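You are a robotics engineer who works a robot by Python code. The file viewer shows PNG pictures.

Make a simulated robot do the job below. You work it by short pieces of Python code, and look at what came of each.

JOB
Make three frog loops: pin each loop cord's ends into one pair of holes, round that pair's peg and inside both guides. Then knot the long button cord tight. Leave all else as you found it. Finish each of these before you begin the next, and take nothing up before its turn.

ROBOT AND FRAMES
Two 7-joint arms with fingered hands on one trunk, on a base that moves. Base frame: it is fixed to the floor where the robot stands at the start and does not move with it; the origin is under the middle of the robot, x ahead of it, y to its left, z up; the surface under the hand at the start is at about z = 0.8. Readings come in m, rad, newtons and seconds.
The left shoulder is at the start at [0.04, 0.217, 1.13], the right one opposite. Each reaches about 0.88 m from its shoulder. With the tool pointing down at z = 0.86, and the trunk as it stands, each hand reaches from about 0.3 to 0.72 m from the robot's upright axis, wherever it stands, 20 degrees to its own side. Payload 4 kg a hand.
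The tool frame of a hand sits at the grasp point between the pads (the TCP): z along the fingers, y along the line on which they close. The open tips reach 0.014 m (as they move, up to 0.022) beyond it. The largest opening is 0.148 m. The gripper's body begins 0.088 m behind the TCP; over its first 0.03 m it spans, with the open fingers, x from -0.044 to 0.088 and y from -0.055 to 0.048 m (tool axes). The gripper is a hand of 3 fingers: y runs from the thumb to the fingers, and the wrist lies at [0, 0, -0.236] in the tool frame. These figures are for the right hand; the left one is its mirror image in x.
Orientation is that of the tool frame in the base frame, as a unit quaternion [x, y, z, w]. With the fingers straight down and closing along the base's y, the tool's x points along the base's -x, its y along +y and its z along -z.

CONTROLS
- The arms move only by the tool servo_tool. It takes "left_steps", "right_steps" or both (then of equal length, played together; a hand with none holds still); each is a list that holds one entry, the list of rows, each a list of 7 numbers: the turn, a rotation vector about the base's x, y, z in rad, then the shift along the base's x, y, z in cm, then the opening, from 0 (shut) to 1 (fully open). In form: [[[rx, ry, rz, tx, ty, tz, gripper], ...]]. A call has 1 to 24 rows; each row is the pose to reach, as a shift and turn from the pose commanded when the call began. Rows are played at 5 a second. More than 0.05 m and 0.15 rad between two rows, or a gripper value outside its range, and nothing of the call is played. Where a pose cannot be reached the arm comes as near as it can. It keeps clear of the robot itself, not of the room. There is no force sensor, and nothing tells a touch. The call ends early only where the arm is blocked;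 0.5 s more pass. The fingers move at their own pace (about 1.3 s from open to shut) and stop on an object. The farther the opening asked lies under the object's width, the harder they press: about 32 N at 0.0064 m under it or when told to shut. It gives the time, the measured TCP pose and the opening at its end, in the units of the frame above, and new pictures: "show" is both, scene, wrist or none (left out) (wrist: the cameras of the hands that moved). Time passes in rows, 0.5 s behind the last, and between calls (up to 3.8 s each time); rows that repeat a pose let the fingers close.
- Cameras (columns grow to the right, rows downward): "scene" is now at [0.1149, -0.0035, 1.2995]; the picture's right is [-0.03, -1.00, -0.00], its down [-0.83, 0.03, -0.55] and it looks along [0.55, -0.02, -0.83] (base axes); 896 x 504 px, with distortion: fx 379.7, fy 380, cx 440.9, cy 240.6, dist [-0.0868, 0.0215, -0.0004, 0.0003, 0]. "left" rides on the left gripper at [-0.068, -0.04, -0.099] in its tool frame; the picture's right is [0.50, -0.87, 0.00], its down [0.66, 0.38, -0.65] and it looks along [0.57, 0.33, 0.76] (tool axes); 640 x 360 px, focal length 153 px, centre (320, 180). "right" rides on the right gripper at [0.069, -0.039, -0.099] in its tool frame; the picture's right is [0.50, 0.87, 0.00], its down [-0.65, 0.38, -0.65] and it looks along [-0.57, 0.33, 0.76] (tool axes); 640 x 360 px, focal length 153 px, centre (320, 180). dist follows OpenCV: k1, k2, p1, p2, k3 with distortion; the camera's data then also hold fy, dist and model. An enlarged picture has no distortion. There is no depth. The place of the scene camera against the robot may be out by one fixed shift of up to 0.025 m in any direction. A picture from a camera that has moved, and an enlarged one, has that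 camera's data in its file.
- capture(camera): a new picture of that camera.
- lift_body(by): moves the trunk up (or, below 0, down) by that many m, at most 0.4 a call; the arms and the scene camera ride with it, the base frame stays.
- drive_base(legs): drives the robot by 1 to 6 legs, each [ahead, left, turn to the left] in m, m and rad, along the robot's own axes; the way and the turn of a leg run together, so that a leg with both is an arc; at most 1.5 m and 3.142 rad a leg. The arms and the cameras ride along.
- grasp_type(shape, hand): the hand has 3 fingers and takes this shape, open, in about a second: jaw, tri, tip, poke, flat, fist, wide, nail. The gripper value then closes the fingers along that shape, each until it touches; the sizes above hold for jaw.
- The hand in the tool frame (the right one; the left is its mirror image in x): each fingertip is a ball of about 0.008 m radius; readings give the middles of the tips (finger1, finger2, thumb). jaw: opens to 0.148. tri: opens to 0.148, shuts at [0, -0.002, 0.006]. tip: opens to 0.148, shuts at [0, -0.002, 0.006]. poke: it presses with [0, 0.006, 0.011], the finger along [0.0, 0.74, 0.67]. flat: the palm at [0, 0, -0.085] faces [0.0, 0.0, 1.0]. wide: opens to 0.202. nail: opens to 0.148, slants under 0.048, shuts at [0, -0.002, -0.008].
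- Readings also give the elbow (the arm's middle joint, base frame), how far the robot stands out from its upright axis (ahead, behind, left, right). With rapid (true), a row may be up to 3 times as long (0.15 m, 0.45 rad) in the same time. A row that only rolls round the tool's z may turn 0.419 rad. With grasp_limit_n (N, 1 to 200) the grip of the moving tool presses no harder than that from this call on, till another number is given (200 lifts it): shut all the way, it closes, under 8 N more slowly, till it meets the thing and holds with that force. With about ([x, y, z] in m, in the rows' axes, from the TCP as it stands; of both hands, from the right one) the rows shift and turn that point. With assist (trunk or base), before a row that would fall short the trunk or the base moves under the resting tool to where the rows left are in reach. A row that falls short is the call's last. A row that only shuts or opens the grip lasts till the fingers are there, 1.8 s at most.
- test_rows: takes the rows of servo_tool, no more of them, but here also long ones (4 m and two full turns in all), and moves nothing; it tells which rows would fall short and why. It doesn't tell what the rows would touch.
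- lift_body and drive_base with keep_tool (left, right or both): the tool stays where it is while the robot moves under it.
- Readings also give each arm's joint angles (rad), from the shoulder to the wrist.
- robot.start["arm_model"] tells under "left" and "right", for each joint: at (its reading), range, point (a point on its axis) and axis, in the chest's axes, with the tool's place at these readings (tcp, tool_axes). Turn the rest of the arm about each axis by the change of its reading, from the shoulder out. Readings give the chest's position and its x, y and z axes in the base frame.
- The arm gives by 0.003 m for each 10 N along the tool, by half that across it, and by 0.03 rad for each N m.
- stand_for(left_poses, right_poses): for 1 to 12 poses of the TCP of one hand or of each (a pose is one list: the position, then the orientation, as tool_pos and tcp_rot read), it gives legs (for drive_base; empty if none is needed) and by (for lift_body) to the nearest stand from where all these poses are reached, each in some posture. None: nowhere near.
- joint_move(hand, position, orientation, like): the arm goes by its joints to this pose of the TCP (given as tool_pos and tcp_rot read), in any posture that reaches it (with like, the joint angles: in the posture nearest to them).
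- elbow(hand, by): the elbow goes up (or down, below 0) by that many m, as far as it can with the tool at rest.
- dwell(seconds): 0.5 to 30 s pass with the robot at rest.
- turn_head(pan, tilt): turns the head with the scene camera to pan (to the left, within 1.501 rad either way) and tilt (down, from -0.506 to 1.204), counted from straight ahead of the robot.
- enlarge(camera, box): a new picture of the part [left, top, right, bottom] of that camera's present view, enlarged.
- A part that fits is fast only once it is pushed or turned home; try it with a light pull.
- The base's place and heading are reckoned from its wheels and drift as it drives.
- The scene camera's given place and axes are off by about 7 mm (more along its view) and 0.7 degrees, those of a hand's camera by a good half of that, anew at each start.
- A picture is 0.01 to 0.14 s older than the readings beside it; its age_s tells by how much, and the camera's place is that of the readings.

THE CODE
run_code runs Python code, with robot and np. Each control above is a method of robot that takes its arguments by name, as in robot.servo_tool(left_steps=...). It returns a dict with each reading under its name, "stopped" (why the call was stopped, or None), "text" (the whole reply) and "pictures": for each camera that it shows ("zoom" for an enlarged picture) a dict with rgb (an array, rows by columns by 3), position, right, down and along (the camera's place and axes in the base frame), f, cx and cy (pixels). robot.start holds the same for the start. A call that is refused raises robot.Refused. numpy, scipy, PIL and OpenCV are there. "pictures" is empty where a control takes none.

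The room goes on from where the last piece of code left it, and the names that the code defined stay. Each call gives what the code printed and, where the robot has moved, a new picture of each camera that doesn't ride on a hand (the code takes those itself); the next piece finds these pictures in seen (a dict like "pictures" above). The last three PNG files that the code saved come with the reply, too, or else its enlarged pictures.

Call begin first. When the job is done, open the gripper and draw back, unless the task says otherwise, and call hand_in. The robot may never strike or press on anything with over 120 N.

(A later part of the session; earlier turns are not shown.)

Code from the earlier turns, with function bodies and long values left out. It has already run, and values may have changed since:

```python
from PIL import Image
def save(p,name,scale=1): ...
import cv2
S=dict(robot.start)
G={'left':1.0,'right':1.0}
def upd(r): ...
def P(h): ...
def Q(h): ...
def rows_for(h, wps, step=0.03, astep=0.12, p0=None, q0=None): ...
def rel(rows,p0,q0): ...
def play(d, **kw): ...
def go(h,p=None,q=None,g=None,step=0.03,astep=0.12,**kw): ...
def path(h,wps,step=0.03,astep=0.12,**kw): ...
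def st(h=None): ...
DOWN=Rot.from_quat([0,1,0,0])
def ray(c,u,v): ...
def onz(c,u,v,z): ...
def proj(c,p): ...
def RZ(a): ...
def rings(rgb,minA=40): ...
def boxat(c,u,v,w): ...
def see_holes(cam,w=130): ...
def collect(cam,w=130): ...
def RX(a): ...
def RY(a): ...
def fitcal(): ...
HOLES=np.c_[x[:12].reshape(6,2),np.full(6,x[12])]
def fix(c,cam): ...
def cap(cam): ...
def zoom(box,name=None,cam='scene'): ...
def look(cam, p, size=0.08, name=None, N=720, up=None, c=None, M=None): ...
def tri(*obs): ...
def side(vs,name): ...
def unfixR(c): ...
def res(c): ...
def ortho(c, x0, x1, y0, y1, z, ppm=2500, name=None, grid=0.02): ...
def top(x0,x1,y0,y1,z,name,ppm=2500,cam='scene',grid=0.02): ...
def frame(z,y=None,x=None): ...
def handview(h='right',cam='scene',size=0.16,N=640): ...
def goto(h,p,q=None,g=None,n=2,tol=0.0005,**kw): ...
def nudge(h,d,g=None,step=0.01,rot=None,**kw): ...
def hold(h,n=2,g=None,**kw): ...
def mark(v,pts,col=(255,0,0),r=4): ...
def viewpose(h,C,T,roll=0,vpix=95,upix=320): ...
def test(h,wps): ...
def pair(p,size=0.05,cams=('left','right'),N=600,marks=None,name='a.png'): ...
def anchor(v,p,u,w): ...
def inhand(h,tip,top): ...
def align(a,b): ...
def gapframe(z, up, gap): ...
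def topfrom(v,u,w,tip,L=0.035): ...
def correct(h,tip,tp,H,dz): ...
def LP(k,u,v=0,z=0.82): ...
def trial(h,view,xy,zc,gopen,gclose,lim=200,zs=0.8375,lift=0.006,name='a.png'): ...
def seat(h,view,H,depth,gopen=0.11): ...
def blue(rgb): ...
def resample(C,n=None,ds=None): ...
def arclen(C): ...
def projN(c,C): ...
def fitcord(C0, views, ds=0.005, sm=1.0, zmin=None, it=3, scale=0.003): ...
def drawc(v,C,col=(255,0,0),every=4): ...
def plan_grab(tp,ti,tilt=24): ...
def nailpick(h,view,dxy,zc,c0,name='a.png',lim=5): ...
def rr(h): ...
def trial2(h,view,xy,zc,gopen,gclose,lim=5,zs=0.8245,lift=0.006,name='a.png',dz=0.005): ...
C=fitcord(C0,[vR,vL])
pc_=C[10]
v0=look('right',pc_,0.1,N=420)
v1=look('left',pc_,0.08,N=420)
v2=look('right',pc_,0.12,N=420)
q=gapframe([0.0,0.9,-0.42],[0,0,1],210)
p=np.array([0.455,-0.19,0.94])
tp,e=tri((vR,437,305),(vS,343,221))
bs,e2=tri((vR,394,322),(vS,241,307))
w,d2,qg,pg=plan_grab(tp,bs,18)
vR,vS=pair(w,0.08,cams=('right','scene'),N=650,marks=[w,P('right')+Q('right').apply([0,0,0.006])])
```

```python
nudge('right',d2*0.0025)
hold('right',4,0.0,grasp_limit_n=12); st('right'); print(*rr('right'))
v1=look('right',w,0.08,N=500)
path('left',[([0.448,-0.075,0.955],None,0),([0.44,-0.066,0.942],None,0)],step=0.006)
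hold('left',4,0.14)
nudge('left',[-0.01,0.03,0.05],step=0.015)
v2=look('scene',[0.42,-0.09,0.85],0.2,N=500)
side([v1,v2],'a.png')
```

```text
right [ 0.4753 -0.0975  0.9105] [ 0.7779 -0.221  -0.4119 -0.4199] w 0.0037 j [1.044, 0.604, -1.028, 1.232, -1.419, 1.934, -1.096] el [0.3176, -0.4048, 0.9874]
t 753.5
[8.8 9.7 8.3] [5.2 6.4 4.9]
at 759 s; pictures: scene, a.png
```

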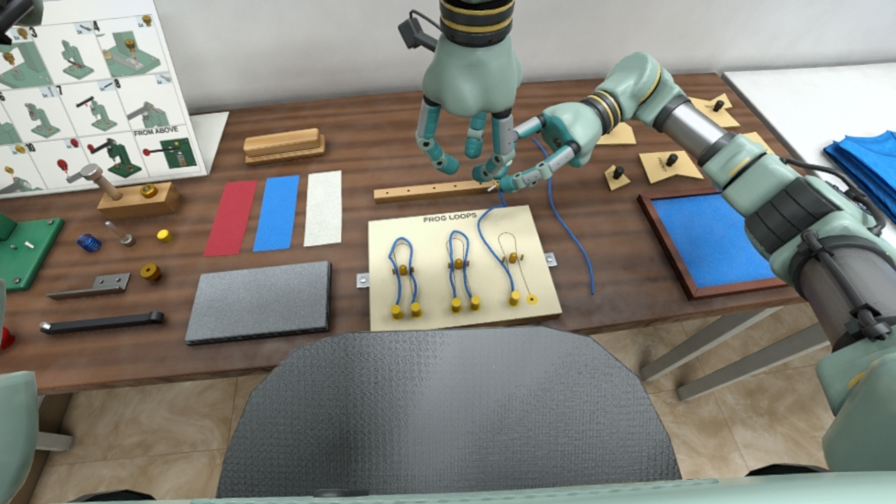

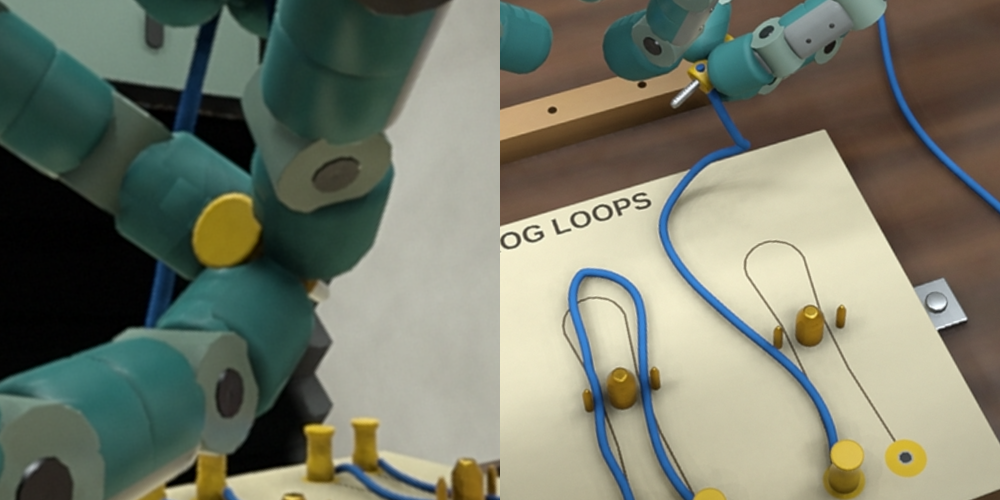

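```python
H=HOLES[5]; qa=RZ(5)*DOWN
nudge('left',[0,0.08,0.0]); hold('left',2,0.0)
pV,qV=viewpose('left',[0.50,0.09,0.885],H+[0,0,.01],0)
print(pV,test('left',[(pV+[0.0,0.04,.05],qV,0),(pV,qV,0)])[:80])
path('left',[(pV+[0.0,0.04,.05],qV,0),(pV,qV,0)]); st('left')
wps=[([0.47,-0.10,0.945],None,0),([0.465,-0.10,0.97],RZ(100)*DOWN,0),([0.465,-0.10,0.98],qa,0),(LP(2,0.165,0.008,1.012),qa,0)]
print(test('right',wps)[:80])
path('right',wps,step=0.012,astep=0.1); st('right')
vL,vS=pair(LP(2,0.08,0,0.85),0.2,cams=('left','scene'),N=650)
```

```text
[ 0.4224 -0.0075  0.922 ] every row is in reach
left fingertips at the last pose, as now bent (base frame)
left [ 0.4244 -0.0088  0.9263] [-0.547  0.632 -0.104 -0.539] w 0.0 j [1.412, 0.506, -1.639, 1.443, -0.93, 1.478, 0.052] el [0.37, 0.3686, 1.072]
t 766.1
every row is in reach
right fingertips at the last pose, as now bent (base frame
right [ 0.4924 -0.0929  1.0102] [-0.047   0.9989 -0.002   0.002 ] w 0.0039 j [1.641, 0.421, -1.302, 1.691, -2.361, 2.363, 1.887] el [0.3827, -0.3398, 1.166]
t 775.9
at 777 s; pictures: scene, a.png
```

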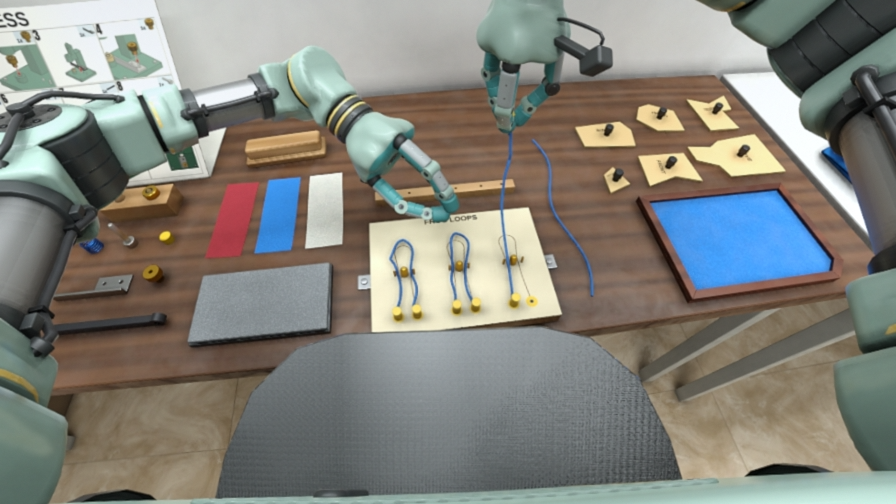

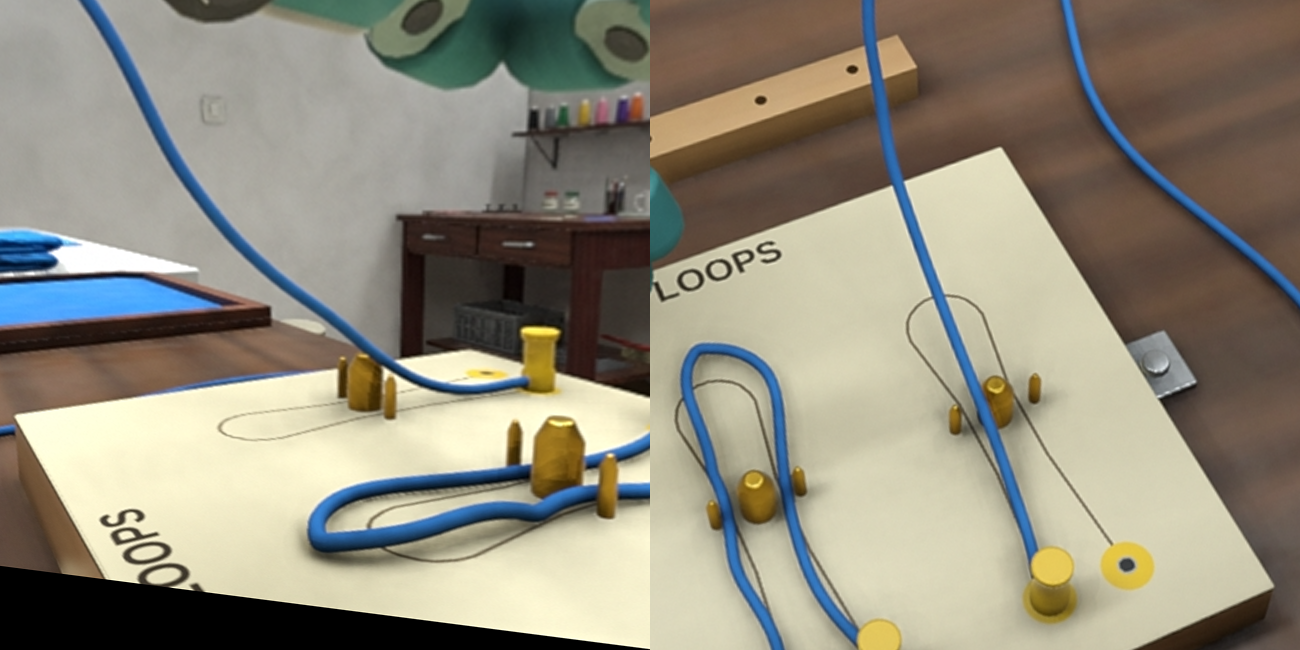

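```python
path('right',[(LP(2,0.205,0.012,0.95),qa,0),(LP(2,0.215,0.010,0.90),qa,0)],step=0.008)
v1=look('scene',LP(2,0.09,0,0.83),0.24,N=600)
path('right',[(LP(2,0.20,-0.012,0.885),qa,0),(LP(2,0.15,-0.018,0.885),qa,0),(LP(2,0.09,-0.014,0.89),qa,0),(LP(2,0.03,-0.013,0.885),qa,0)],step=0.008)
goto('right',H+[0,0,0.0415],qa,step=0.008,n=1); st('right')
v2=look('left',LP(2,0.07,0,0.83),0.2,N=600)
side([v1,v2],'b.png')
vL,vR=pair(H+[0,0,0.02],0.06,marks=[H,P('right')])
```

```text
right [ 0.3313 -0.1258  0.8627] [-0.045  0.999 -0.002  0.   ] w 0.0039 j [1.227, 0.592, -1.306, 2.393, -2.569, 2.307, 2.379] el [0.3411, -0.3951, 1.0384]
t 789.3
at 789 s; pictures: scene, b.png, a.png
```

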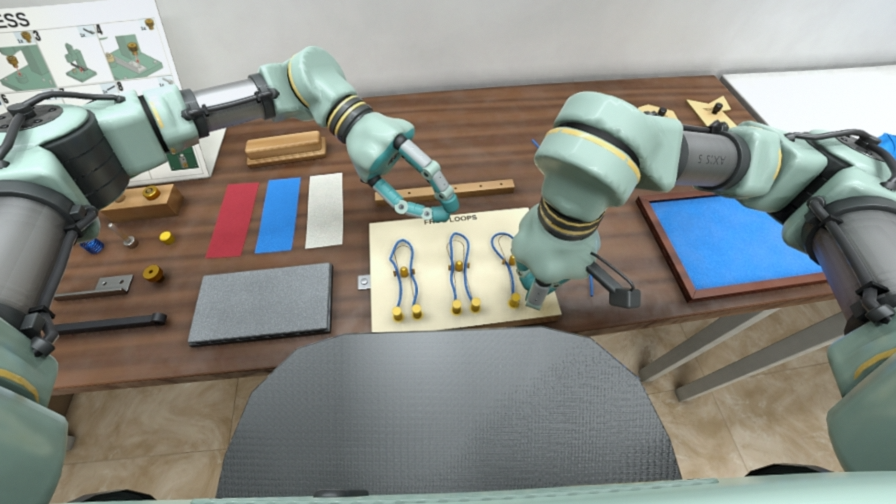

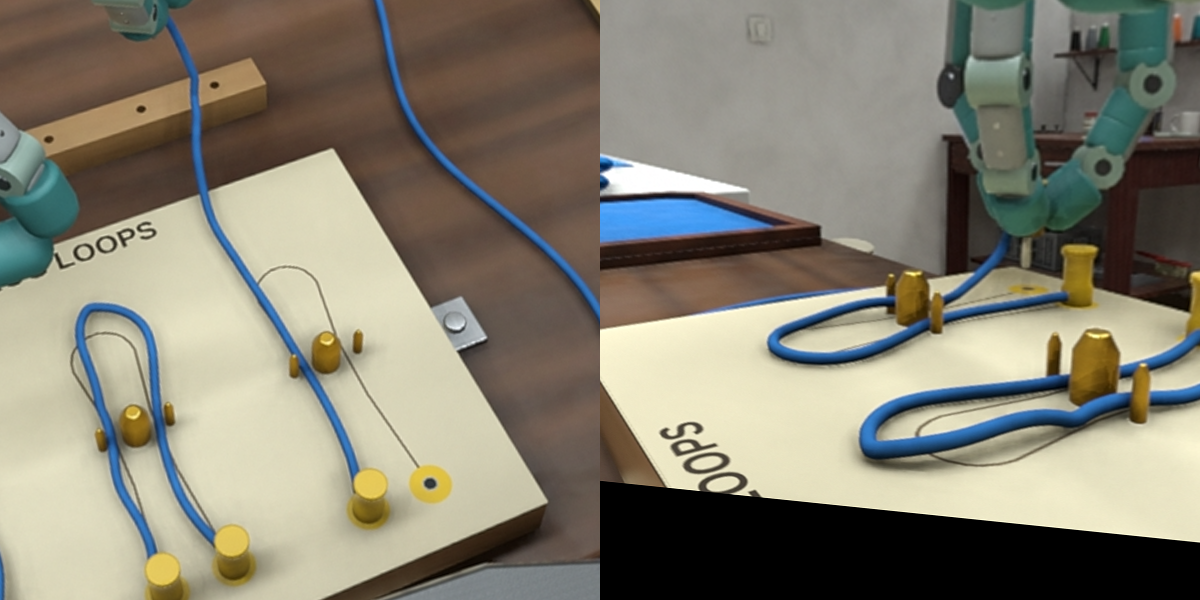

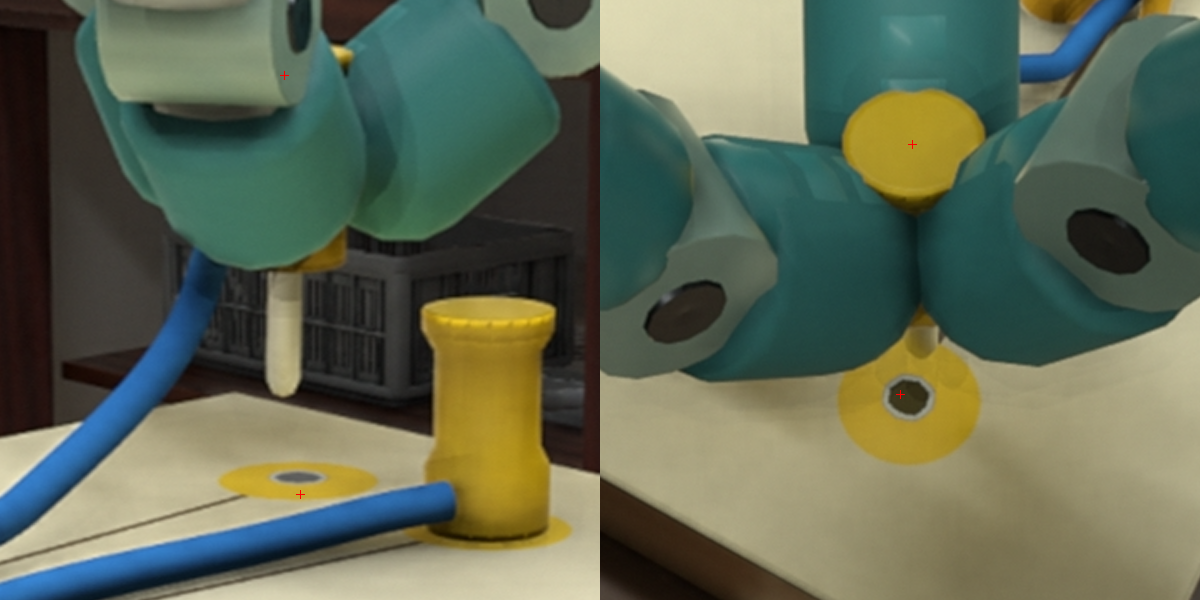

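```python
aL=anchor(vL,H,298,477); aR=anchor(vR,H,308,396)
tip,e=tri((aL,284,395),(aR,322,351)); print(tip-H,e)
tp=topfrom(aR,314,145,tip); print(tp-tip)
correct('right',tip,tp,H,0.0022)
vL,vR=pair(H+[0,0,0.02],0.06)
```

```text
[ 0.0015 -0.0006  0.0086] [0.1, 0.1]
[-0.0003  0.001   0.035 ]
turn 1.8 shift [-0.0011 -0.0004 -0.0064]
at 791 s; pictures: scene, a.png
```

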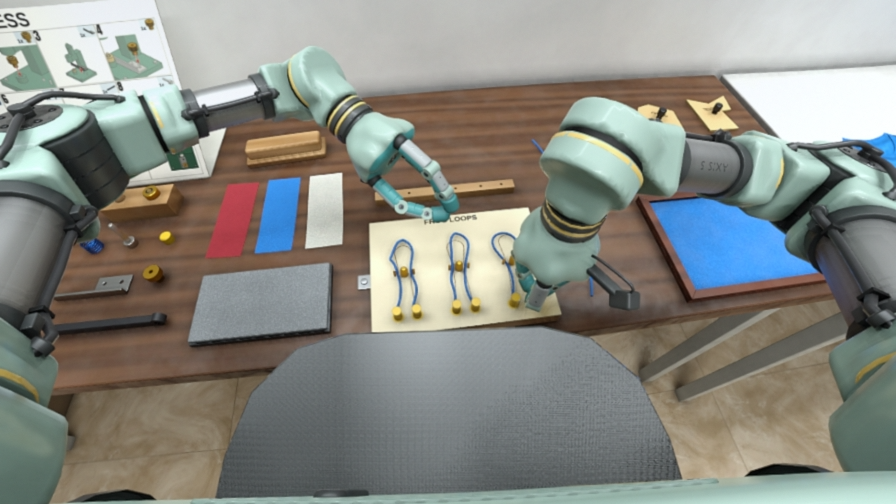

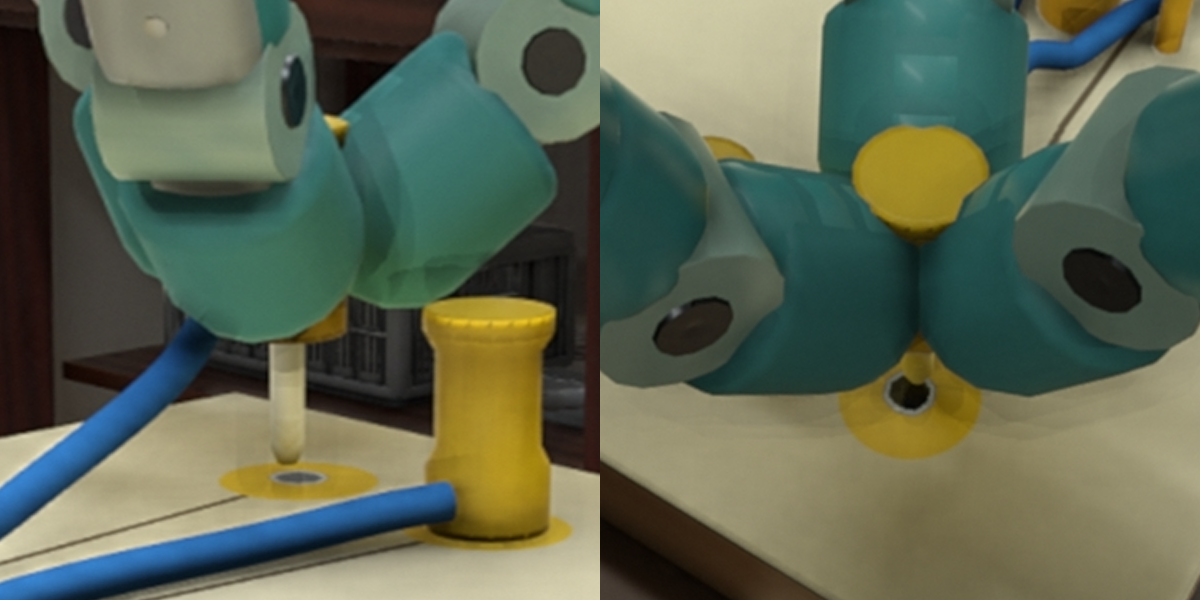

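```python
aL=anchor(vL,H,298,477); aR=anchor(vR,H,309,393)
tip,e=tri((aL,287,462),(aR,317,376)); d=tip-H; print(d,e)
nudge('right',[-d[0],-d[1],0])
nudge('right',[0,0,-0.0065],step=0.002); st('right')
vL,vR=pair(H+[0,0,0.02],0.06)
```

```text
[0.0015 0.     0.0018] [0.0, 0.0]
right [ 0.329  -0.126   0.8495] [-0.045   0.9989  0.012  -0.004 ] w 0.0035 j [1.182, 0.614, -1.299, 2.391, -2.58, 2.265, 2.372] el [0.3328, -0.4025, 1.0233]
t 792.2
at 792 s; pictures: scene, a.png
```

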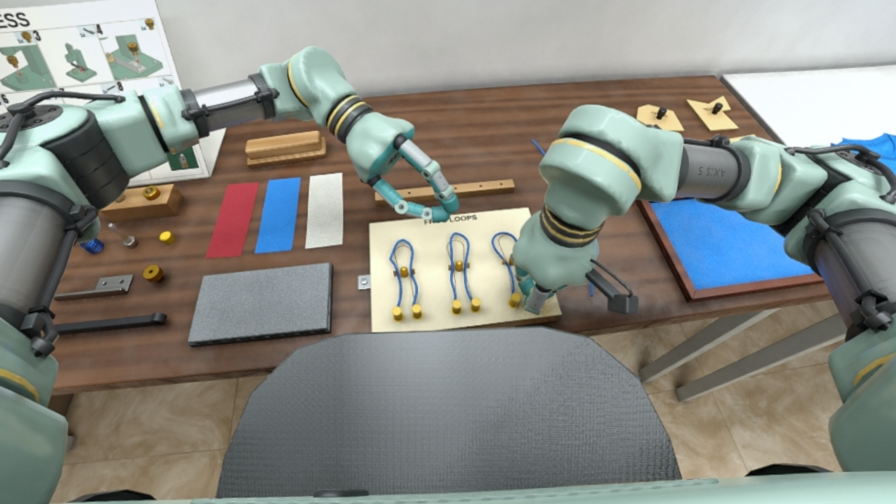

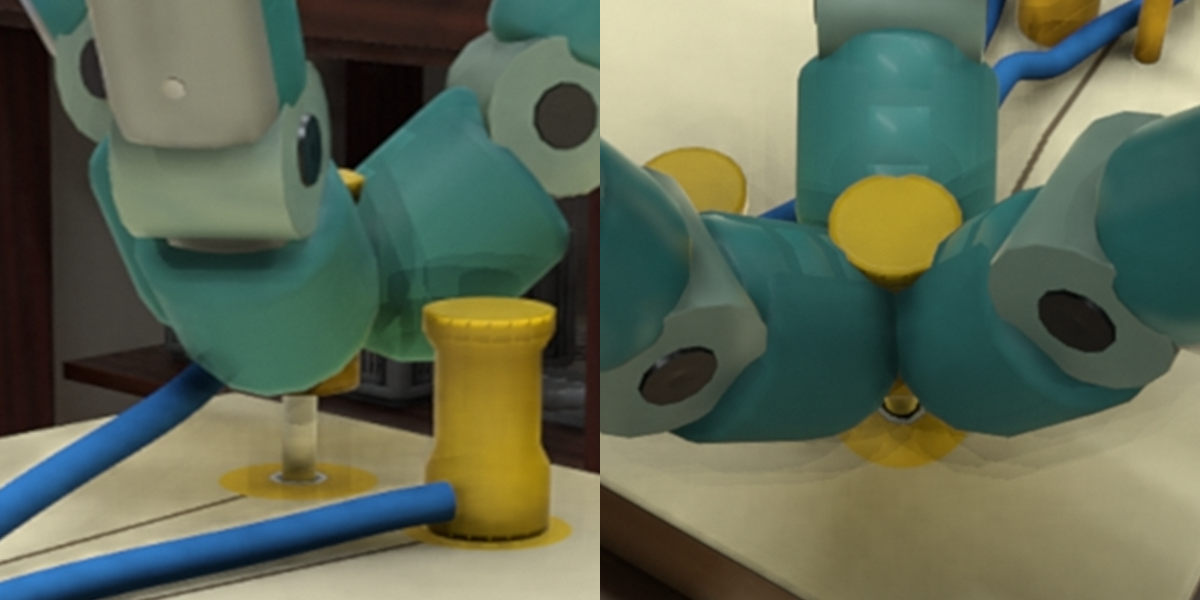

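```python
seat('right','left',H,0.0125,gopen=0.10)
go('right',[0.40,-0.27,0.97],RZ(5)*DOWN)
vL=look('left',LP(2,0.065,0,0.83),0.14,'c.png',N=900,M=450)
go('left',P('left')+[0,0.12,0.06])
zS=top(0.29,0.50,-0.17,0.10,0.8235,'a.png',ppm=3800)
```

```text
0.8397 0.8399 0.8396 0.8386
at 803 s; pictures: scene, b.png, c.png, a.png
```

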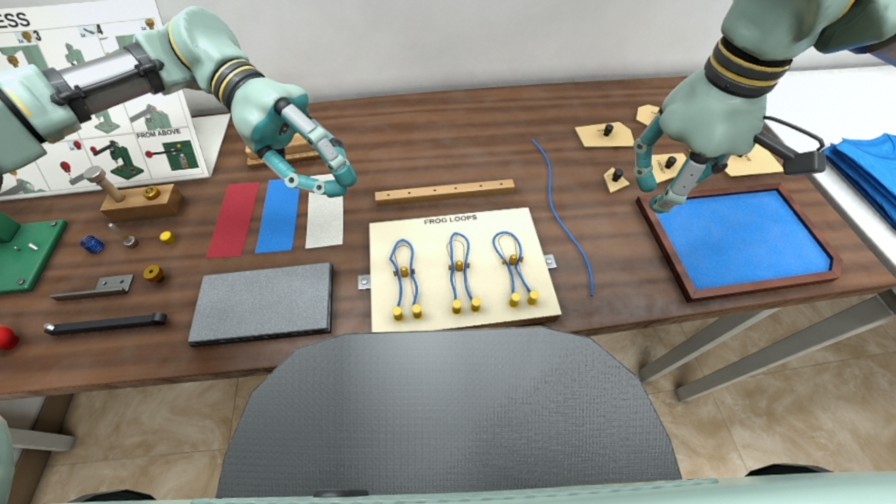

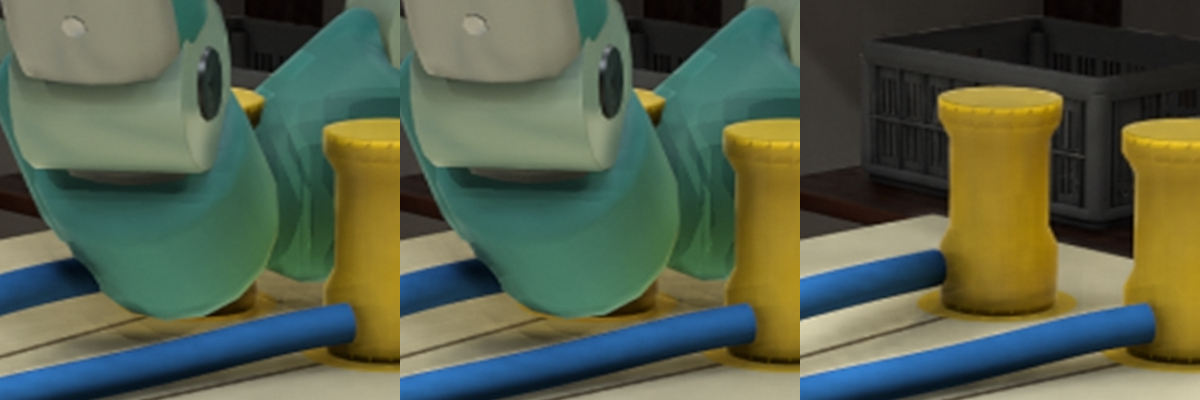

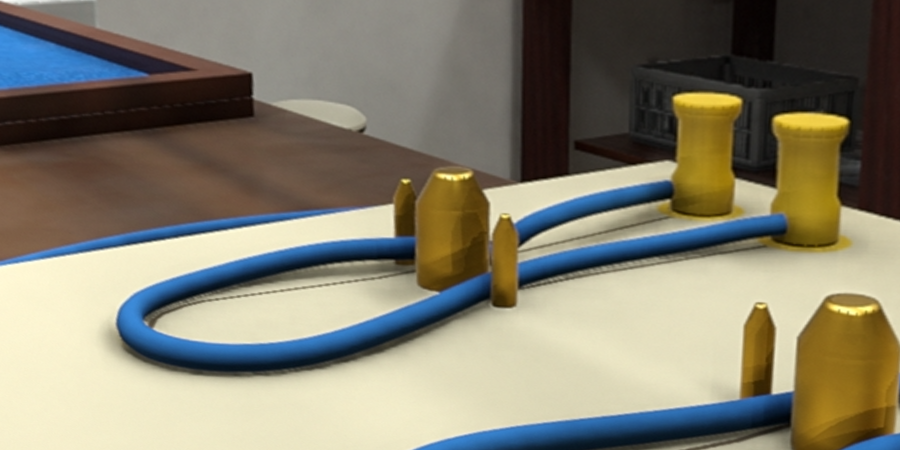

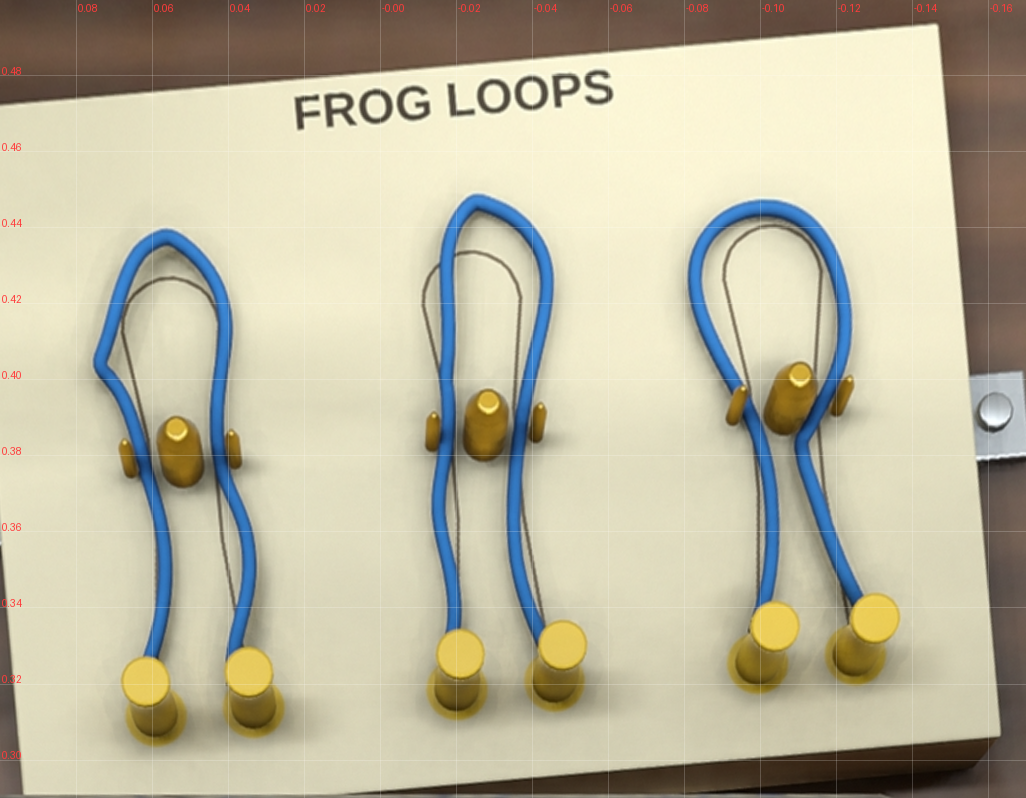

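```python
H=HOLES[1]; qa=RZ(5)*DOWN
pV,qV=viewpose('left',[0.40,0.28,0.875],H+[0,0,.01],-5)
path('left',[(pV+[0.0,0.02,.05],qV,0),(pV,qV,0)])
go('right',[0.35,-0.02,0.92],qa,0.10)
goto('right',H+[0,0,0.06],qa,0.10,n=1); 
nudge('right',np.r_[(H-P('right'))[:2],0.8435-P('right')[2]],step=0.005); st('right')
vs=[look('left',H+[0,0,0.012],0.045,N=400)]
hold('right',4,0.0,grasp_limit_n=12); z0=P('right')[2]
nudge('right',[0,0,0.002],step=0.001); z1=P('right')[2]; vs.append(look('left',H+[0,0,0.012],0.045,N=400))
nudge('right',[0,0,-0.005],step=0.002); z2=P('right')[2]
nudge('right',[0,0,0.003],step=0.002); hold('right',3,0.10)
nudge('right',[0,0,0.04],step=0.01); vs.append(look('left',H+[0,0,0.012],0.045,N=400))
print(z0,z1,z2); side(vs,'b.png')
go('right',[0.38,-0.25,0.99],qa)
save(look('left',LP(0,0.06,0,0.83),0.17,N=900,M=400),'c.png')
go('left',P('left')+[0.02,0.03,0.07]); go('left',[0.40,0.20,1.0],RZ(120)*DOWN)
zS=top(0.29,0.50,-0.17,0.10,0.8235,'a.png',ppm=3800)
```

```text
right [0.3153 0.0333 0.8416] [-0.046   0.9989 -0.001   0.001 ] w 0.0164 j [1.244, 0.119, -1.449, 2.133, -2.639, 2.274, 2.62] el [0.3874, -0.2289, 1.0204]
t 811.8
0.8414 0.846 0.8448
at 826 s; pictures: scene, b.png, c.png, a.png
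```

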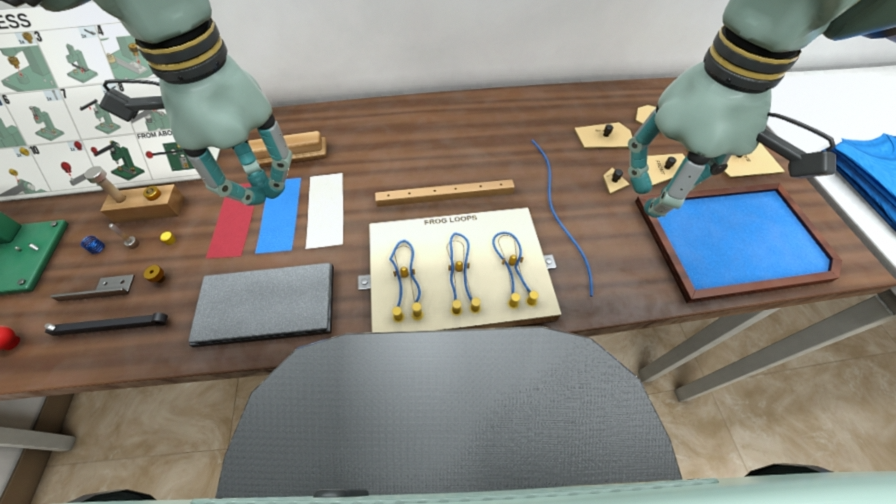

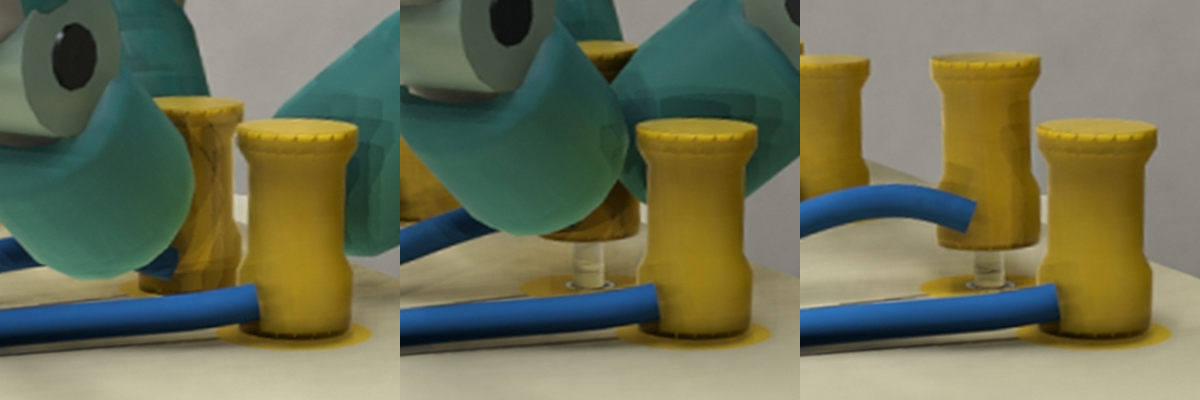

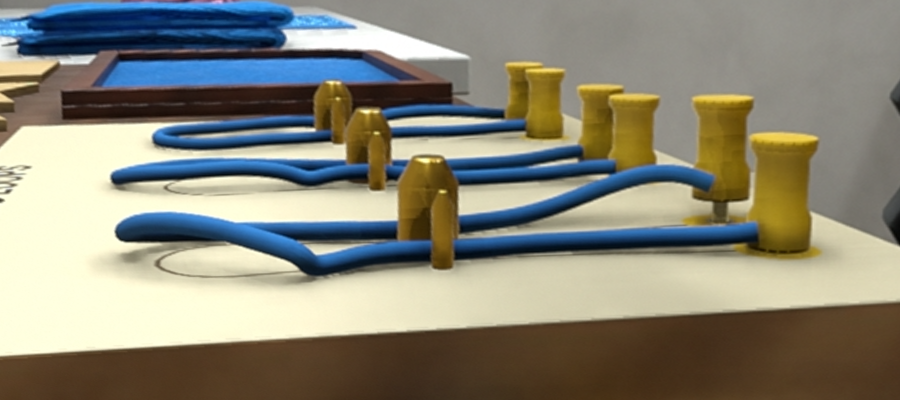

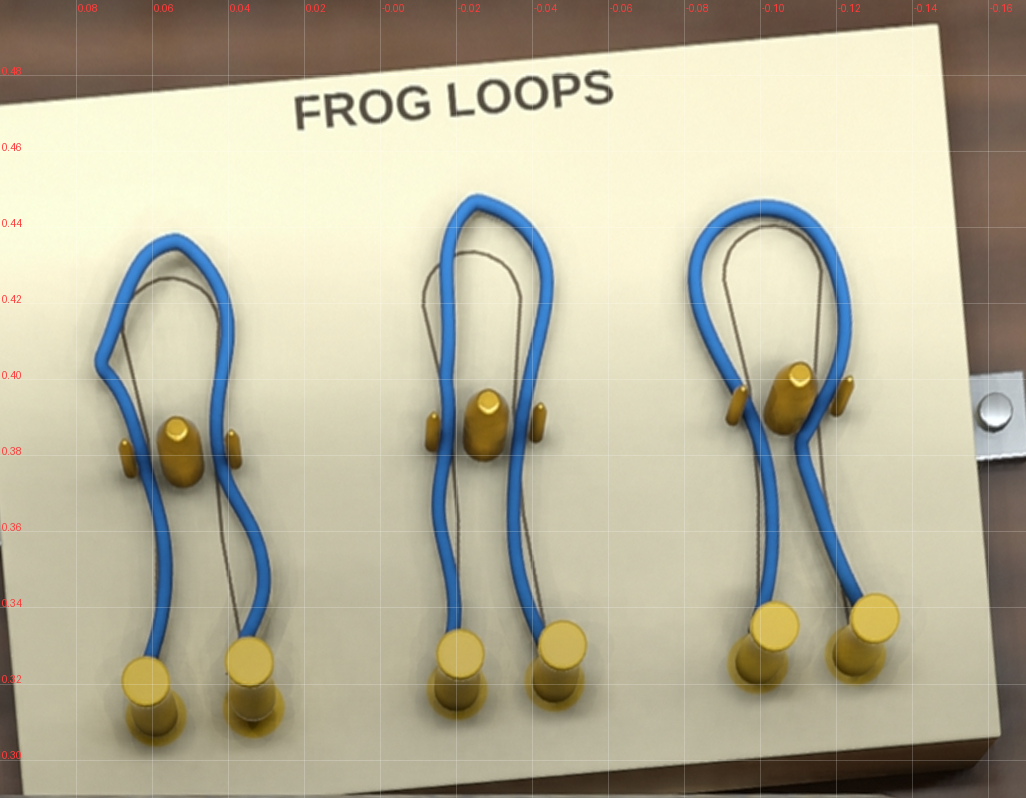

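```python
pV,qV=viewpose('left',[0.47,0.22,0.872],H+[0,0,.01],0)
path('left',[(pV+[0.0,0.02,.06],qV,0),(pV,qV,0)])
go('right',[0.35,-0.02,0.92],qa,0.10)
goto('right',H+[0,0,0.06],qa,0.10,n=1); 
nudge('right',np.r_[(H-P('right'))[:2],0.8475-P('right')[2]],step=0.005); st('right')
def snap(): return look('left',H+[0,0,0.016],0.05,N=500)
vs=[snap()]
hold('right',4,0.0,grasp_limit_n=12); vs.append(snap()); print(P('right'))
def dy(a,b,box):
    x0,y0,x1,y1=box; t=a['rgb'][y0:y1,x0:x1]; m=cv2.matchTemplate(b['rgb'],t,cv2.TM_CCOEFF_NORMED); _,s,_,l=cv2.minMaxLoc(m); return (y0-l[1])*0.1,round(s,2)
zs=[]
for i in range(6):
    nudge('right',[0,0,-0.002]); vs.append(snap()); zs.append(P('right')[2])
print(zs)
im=np.vstack([np.hstack([v['rgb'][::2,::2] if False else cv2.resize(v['rgb'],(350,350),interpolation=cv2.INTER_AREA) for v in vs[k:k+4]]) for k in(0,4)]); Image.fromarray(im).save('a.png')
```

```text
right [0.3154 0.0329 0.8475] [-0.042   0.9991  0.001  -0.002 ] w 0.015 j [1.239, 0.122, -1.445, 2.133, -2.639, 2.276, 2.621] el [0.3843, -0.2317, 1.0226]
t 836.0
[0.3152 0.0335 0.8465]
[np.float64(0.8464), np.float64(0.8463), np.float64(0.8451), np.float64(0.8421), np.float64(0.8419), np.float64(0.8407)]
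at 840 s; pictures: scene, a.png
```

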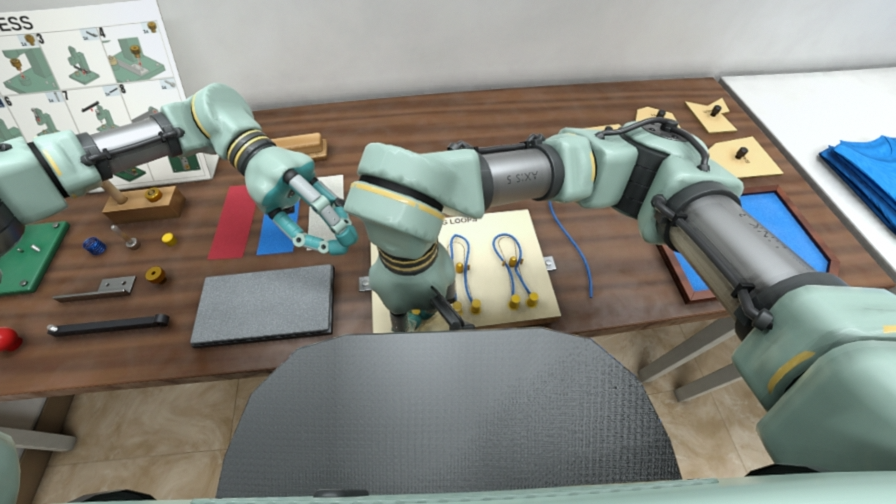

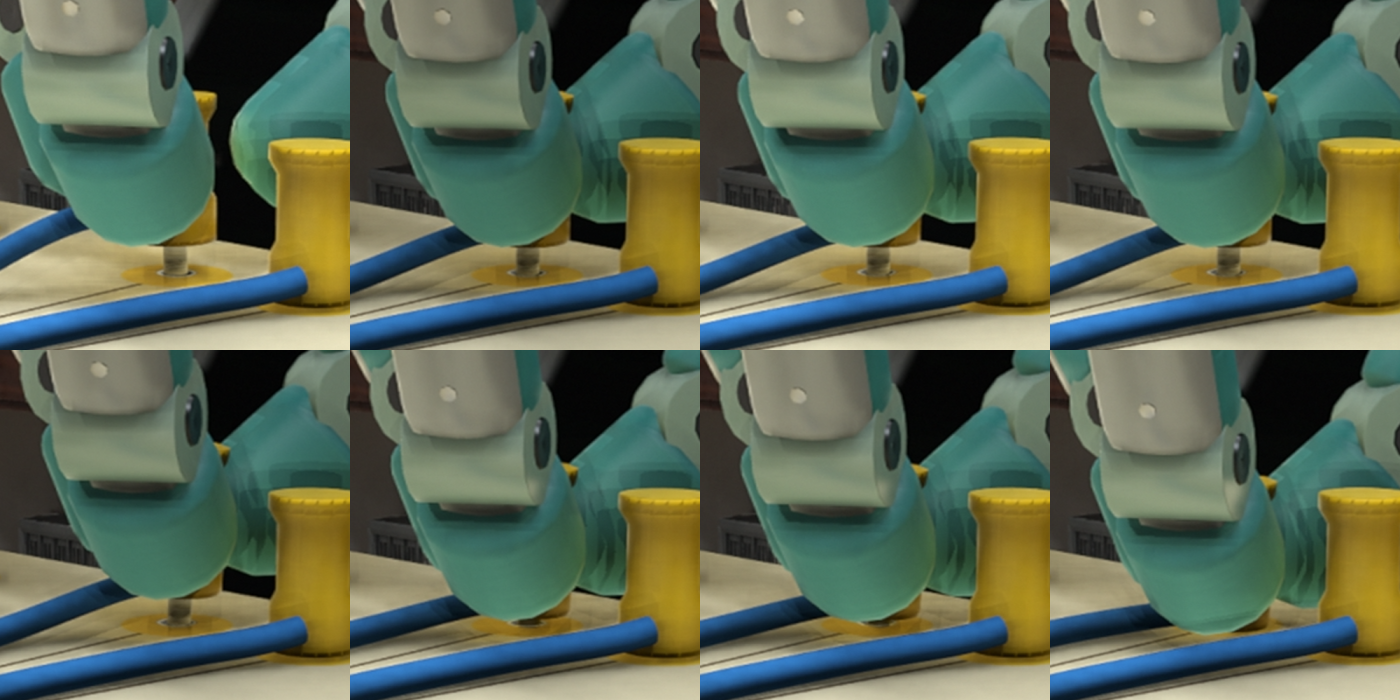

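```python
st('right'); st('left')
print(G)
```

```text
right [0.3138 0.0324 0.8407] [-0.042   0.9991  0.001   0.002 ] w 0.0 j [1.229, 0.122, -1.457, 2.131, -2.655, 2.265, 2.627] el [0.3879, -0.2314, 1.0237]
t 840.3
left [0.391  0.1264 0.9119] [-0.5318  0.6317 -0.102  -0.5548] w 0.0 j [1.337, 0.794, -1.649, 1.52, -1.028, 1.707, -0.216] el [0.3085, 0.4547, 1.0738]
t 840.3
{'left': 0.0, 'right': 0.0}
at 840 s; pictures: none, as the robot has not moved
```

```python
v=look('left',H+[0,0,0.012],0.06,'a.png',N=800)
print(S.keys())
```

```text
dict_keys(['stopped', 'text', 'time', 'left_tool_pos', 'left_tcp_rot', 'left_grip_width', 'left_shape', 'left_fingertips', 'left_joint angles', 'left_elbow', 'right_tool_pos', 'right_tcp_rot', 'right_grip_width', 'right_shape', 'right_fingertips', 'right_joint angles', 'right_elbow', 'trunk travel left (down, up)', 'robot x, y, heading', 'stands out', 'chest position', 'chest axes', 'head pan, tilt', 'pictures', 'arm_model', "left joints allow a turn about the tool's z of", "right joints allow a turn about the tool's z of"])
at 840 s; pictures: a.png
```

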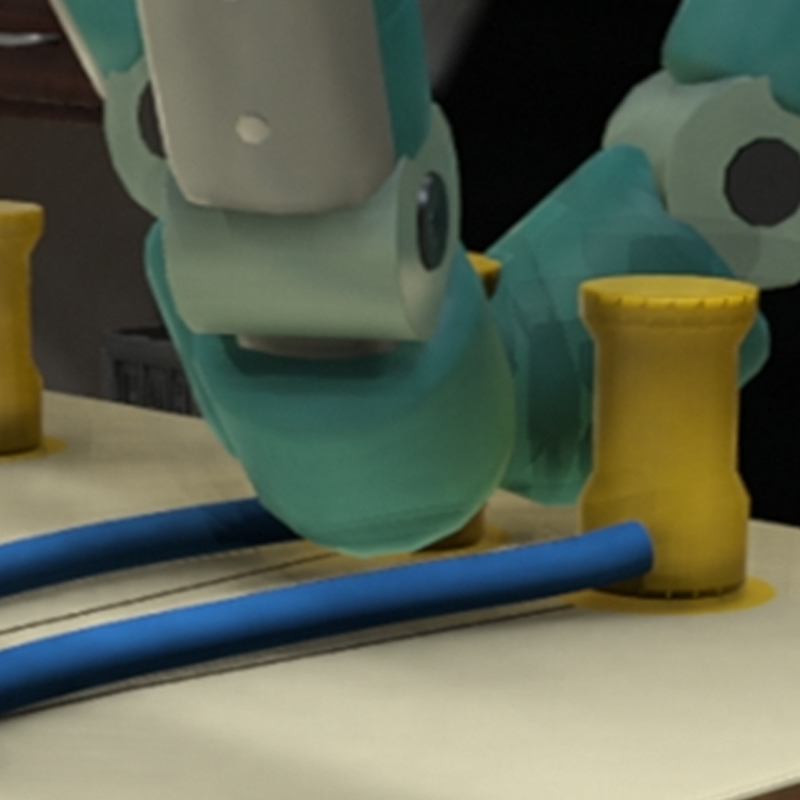

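```python
z0=P('right')[2]
nudge('right',[0,0,-0.002],step=0.001); print(P('right'))
v1=look('left',H+[0,0,0.012],0.06,N=500)
nudge('right',[0,0,0.004],step=0.002); print(P('right'))
v2=look('left',H+[0,0,0.012],0.06,N=500)
hold('right',3,0.10); print(P('right'),S['right_grip_width'])
v3=look('left',H+[0,0,0.012],0.06,N=500)
side([v1,v2,v3],'a.png')
```

```text
[0.3139 0.0324 0.8404]
[0.3139 0.0323 0.8406]
[0.3136 0.0333 0.8371] 0.0142
at 843 s; pictures: scene, a.png
```

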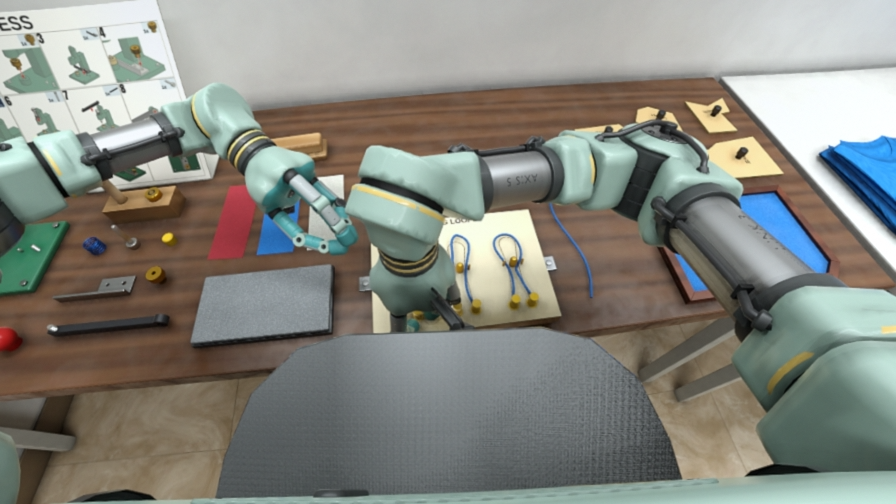

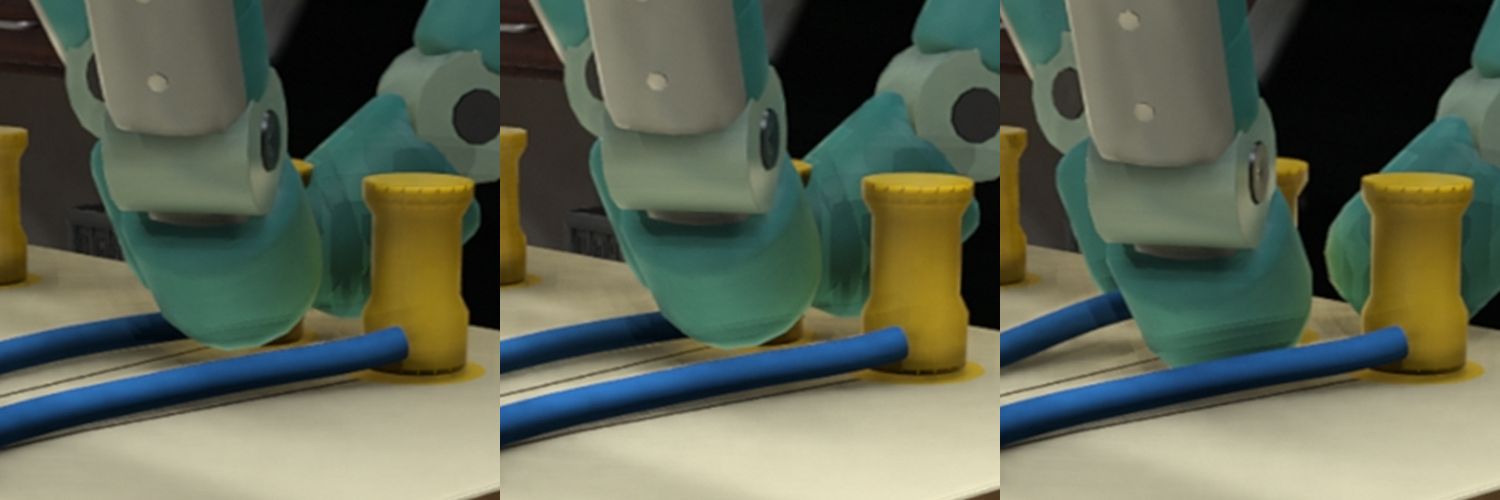

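```python
nudge('right',[0,0,0.02],step=0.004)
nudge('right',[0,0,0.04],step=0.015); print(P('right'))
v1=look('left',H+[0,0,0.012],0.06,N=700)
v2=look('left',H+[0.05,0.015,0.008],0.15,N=700)
side([v1,v2],'a.png')
```

```text
[0.316  0.0357 0.898 ]
at 846 s; pictures: scene, a.png
```

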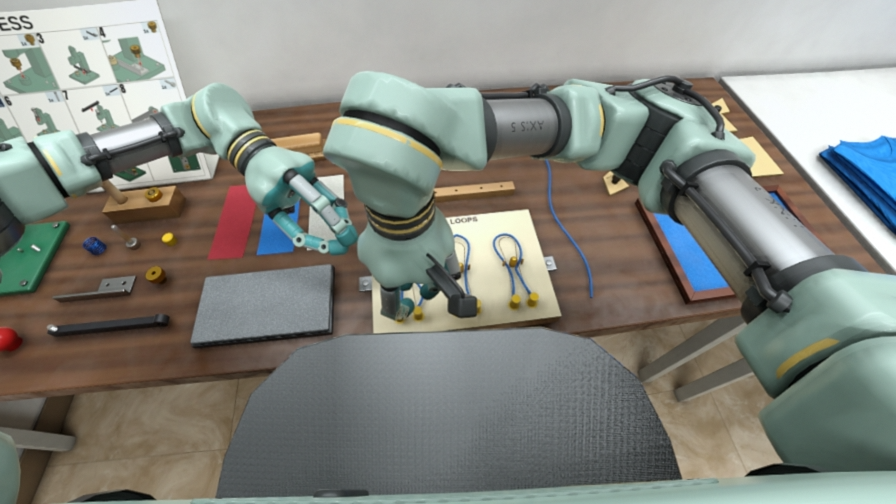

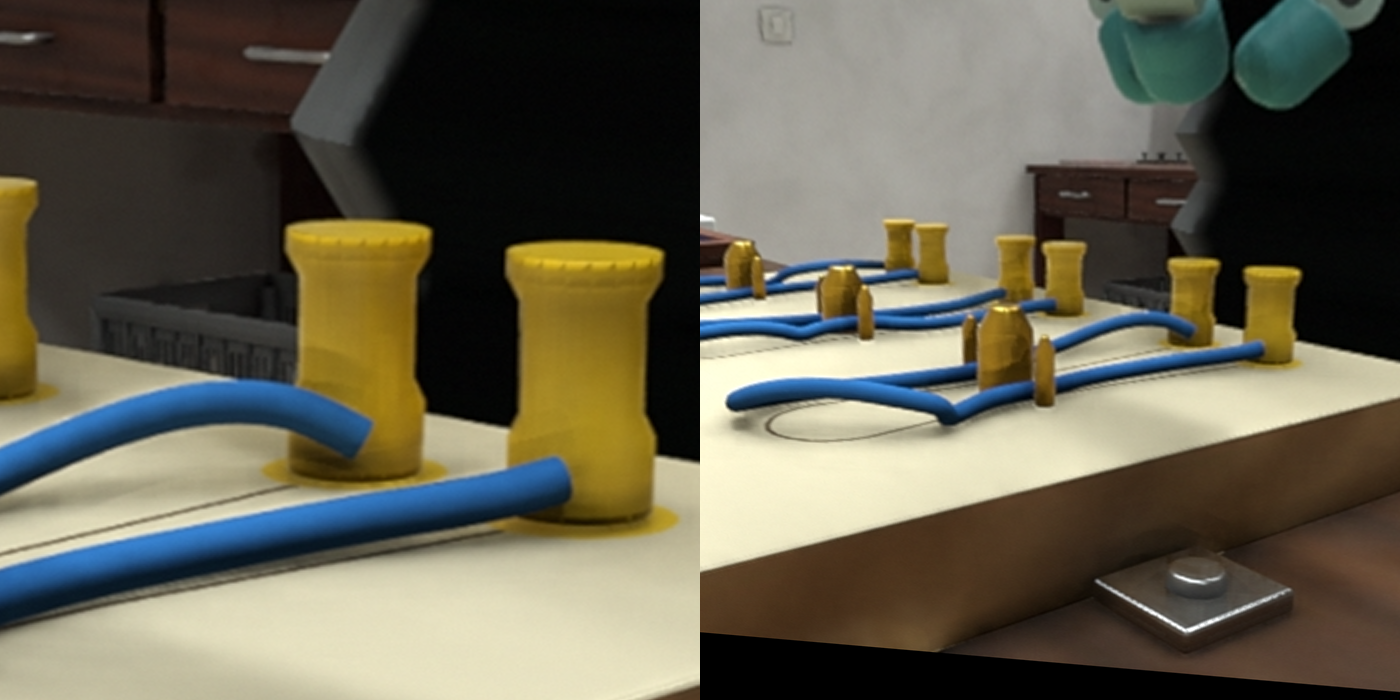

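```python
pg=LP(0,0.0655,0,0.828)
v1=look('left',pg,0.06,N=700)
v2=look('right',pg,0.10,N=700)
side([v1,v2],'a.png')
```

```text
at 846 s; pictures: a.png
```

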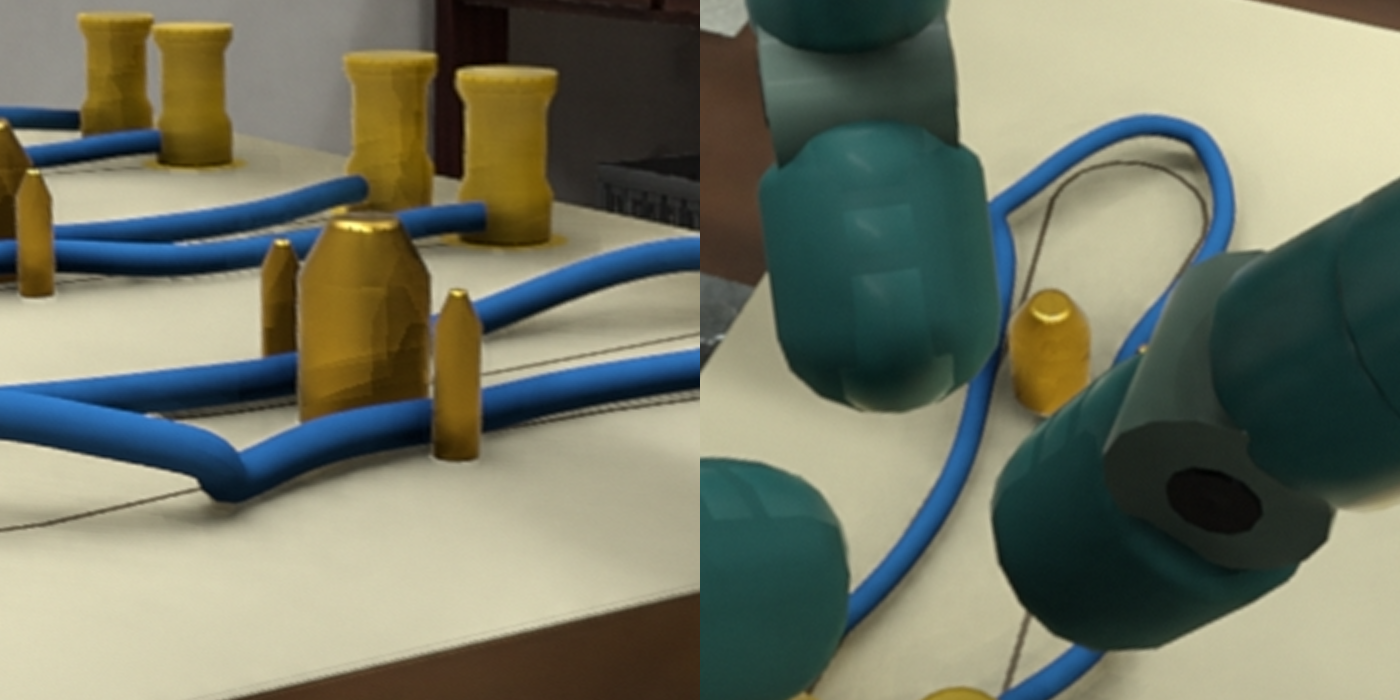

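```python
qa=RZ(5)*DOWN
hold('right',2,0.0,grasp_limit_n=10)
res={}
def presspin(i,zc=0.849):
    Hh=HOLES[i]
    goto('right',[Hh[0],Hh[1],0.875],qa,0.0,n=1,step=0.02)
    goto('right',[Hh[0],Hh[1],0.864],qa,0.0,n=1,step=0.005)
    z0=P('right')[2]; zs=[]
    for k in range(5):
        r=nudge('right',[0,0,-0.003],step=0.003); zs.append(round(P('right')[2],4))
        if r.get('stopped'): break
    v=look('left',Hh+[0,0,0.016],0.05,N=400)
    print(i,z0,zs,P('right'))
    nudge('right',[0,0,0.026],step=0.008)
    return v
v=presspin(1)
v2=look('left',HOLES[1]+[0,0,0.016],0.05,N=400)
side([v,v2],'a.png')
```

```text
1 0.8642 [np.float64(0.8613), np.float64(0.8593), np.float64(0.8588), np.float64(0.8577), np.float64(0.8575)] [0.3163 0.0345 0.8575]
at 854 s; pictures: scene, a.png
```

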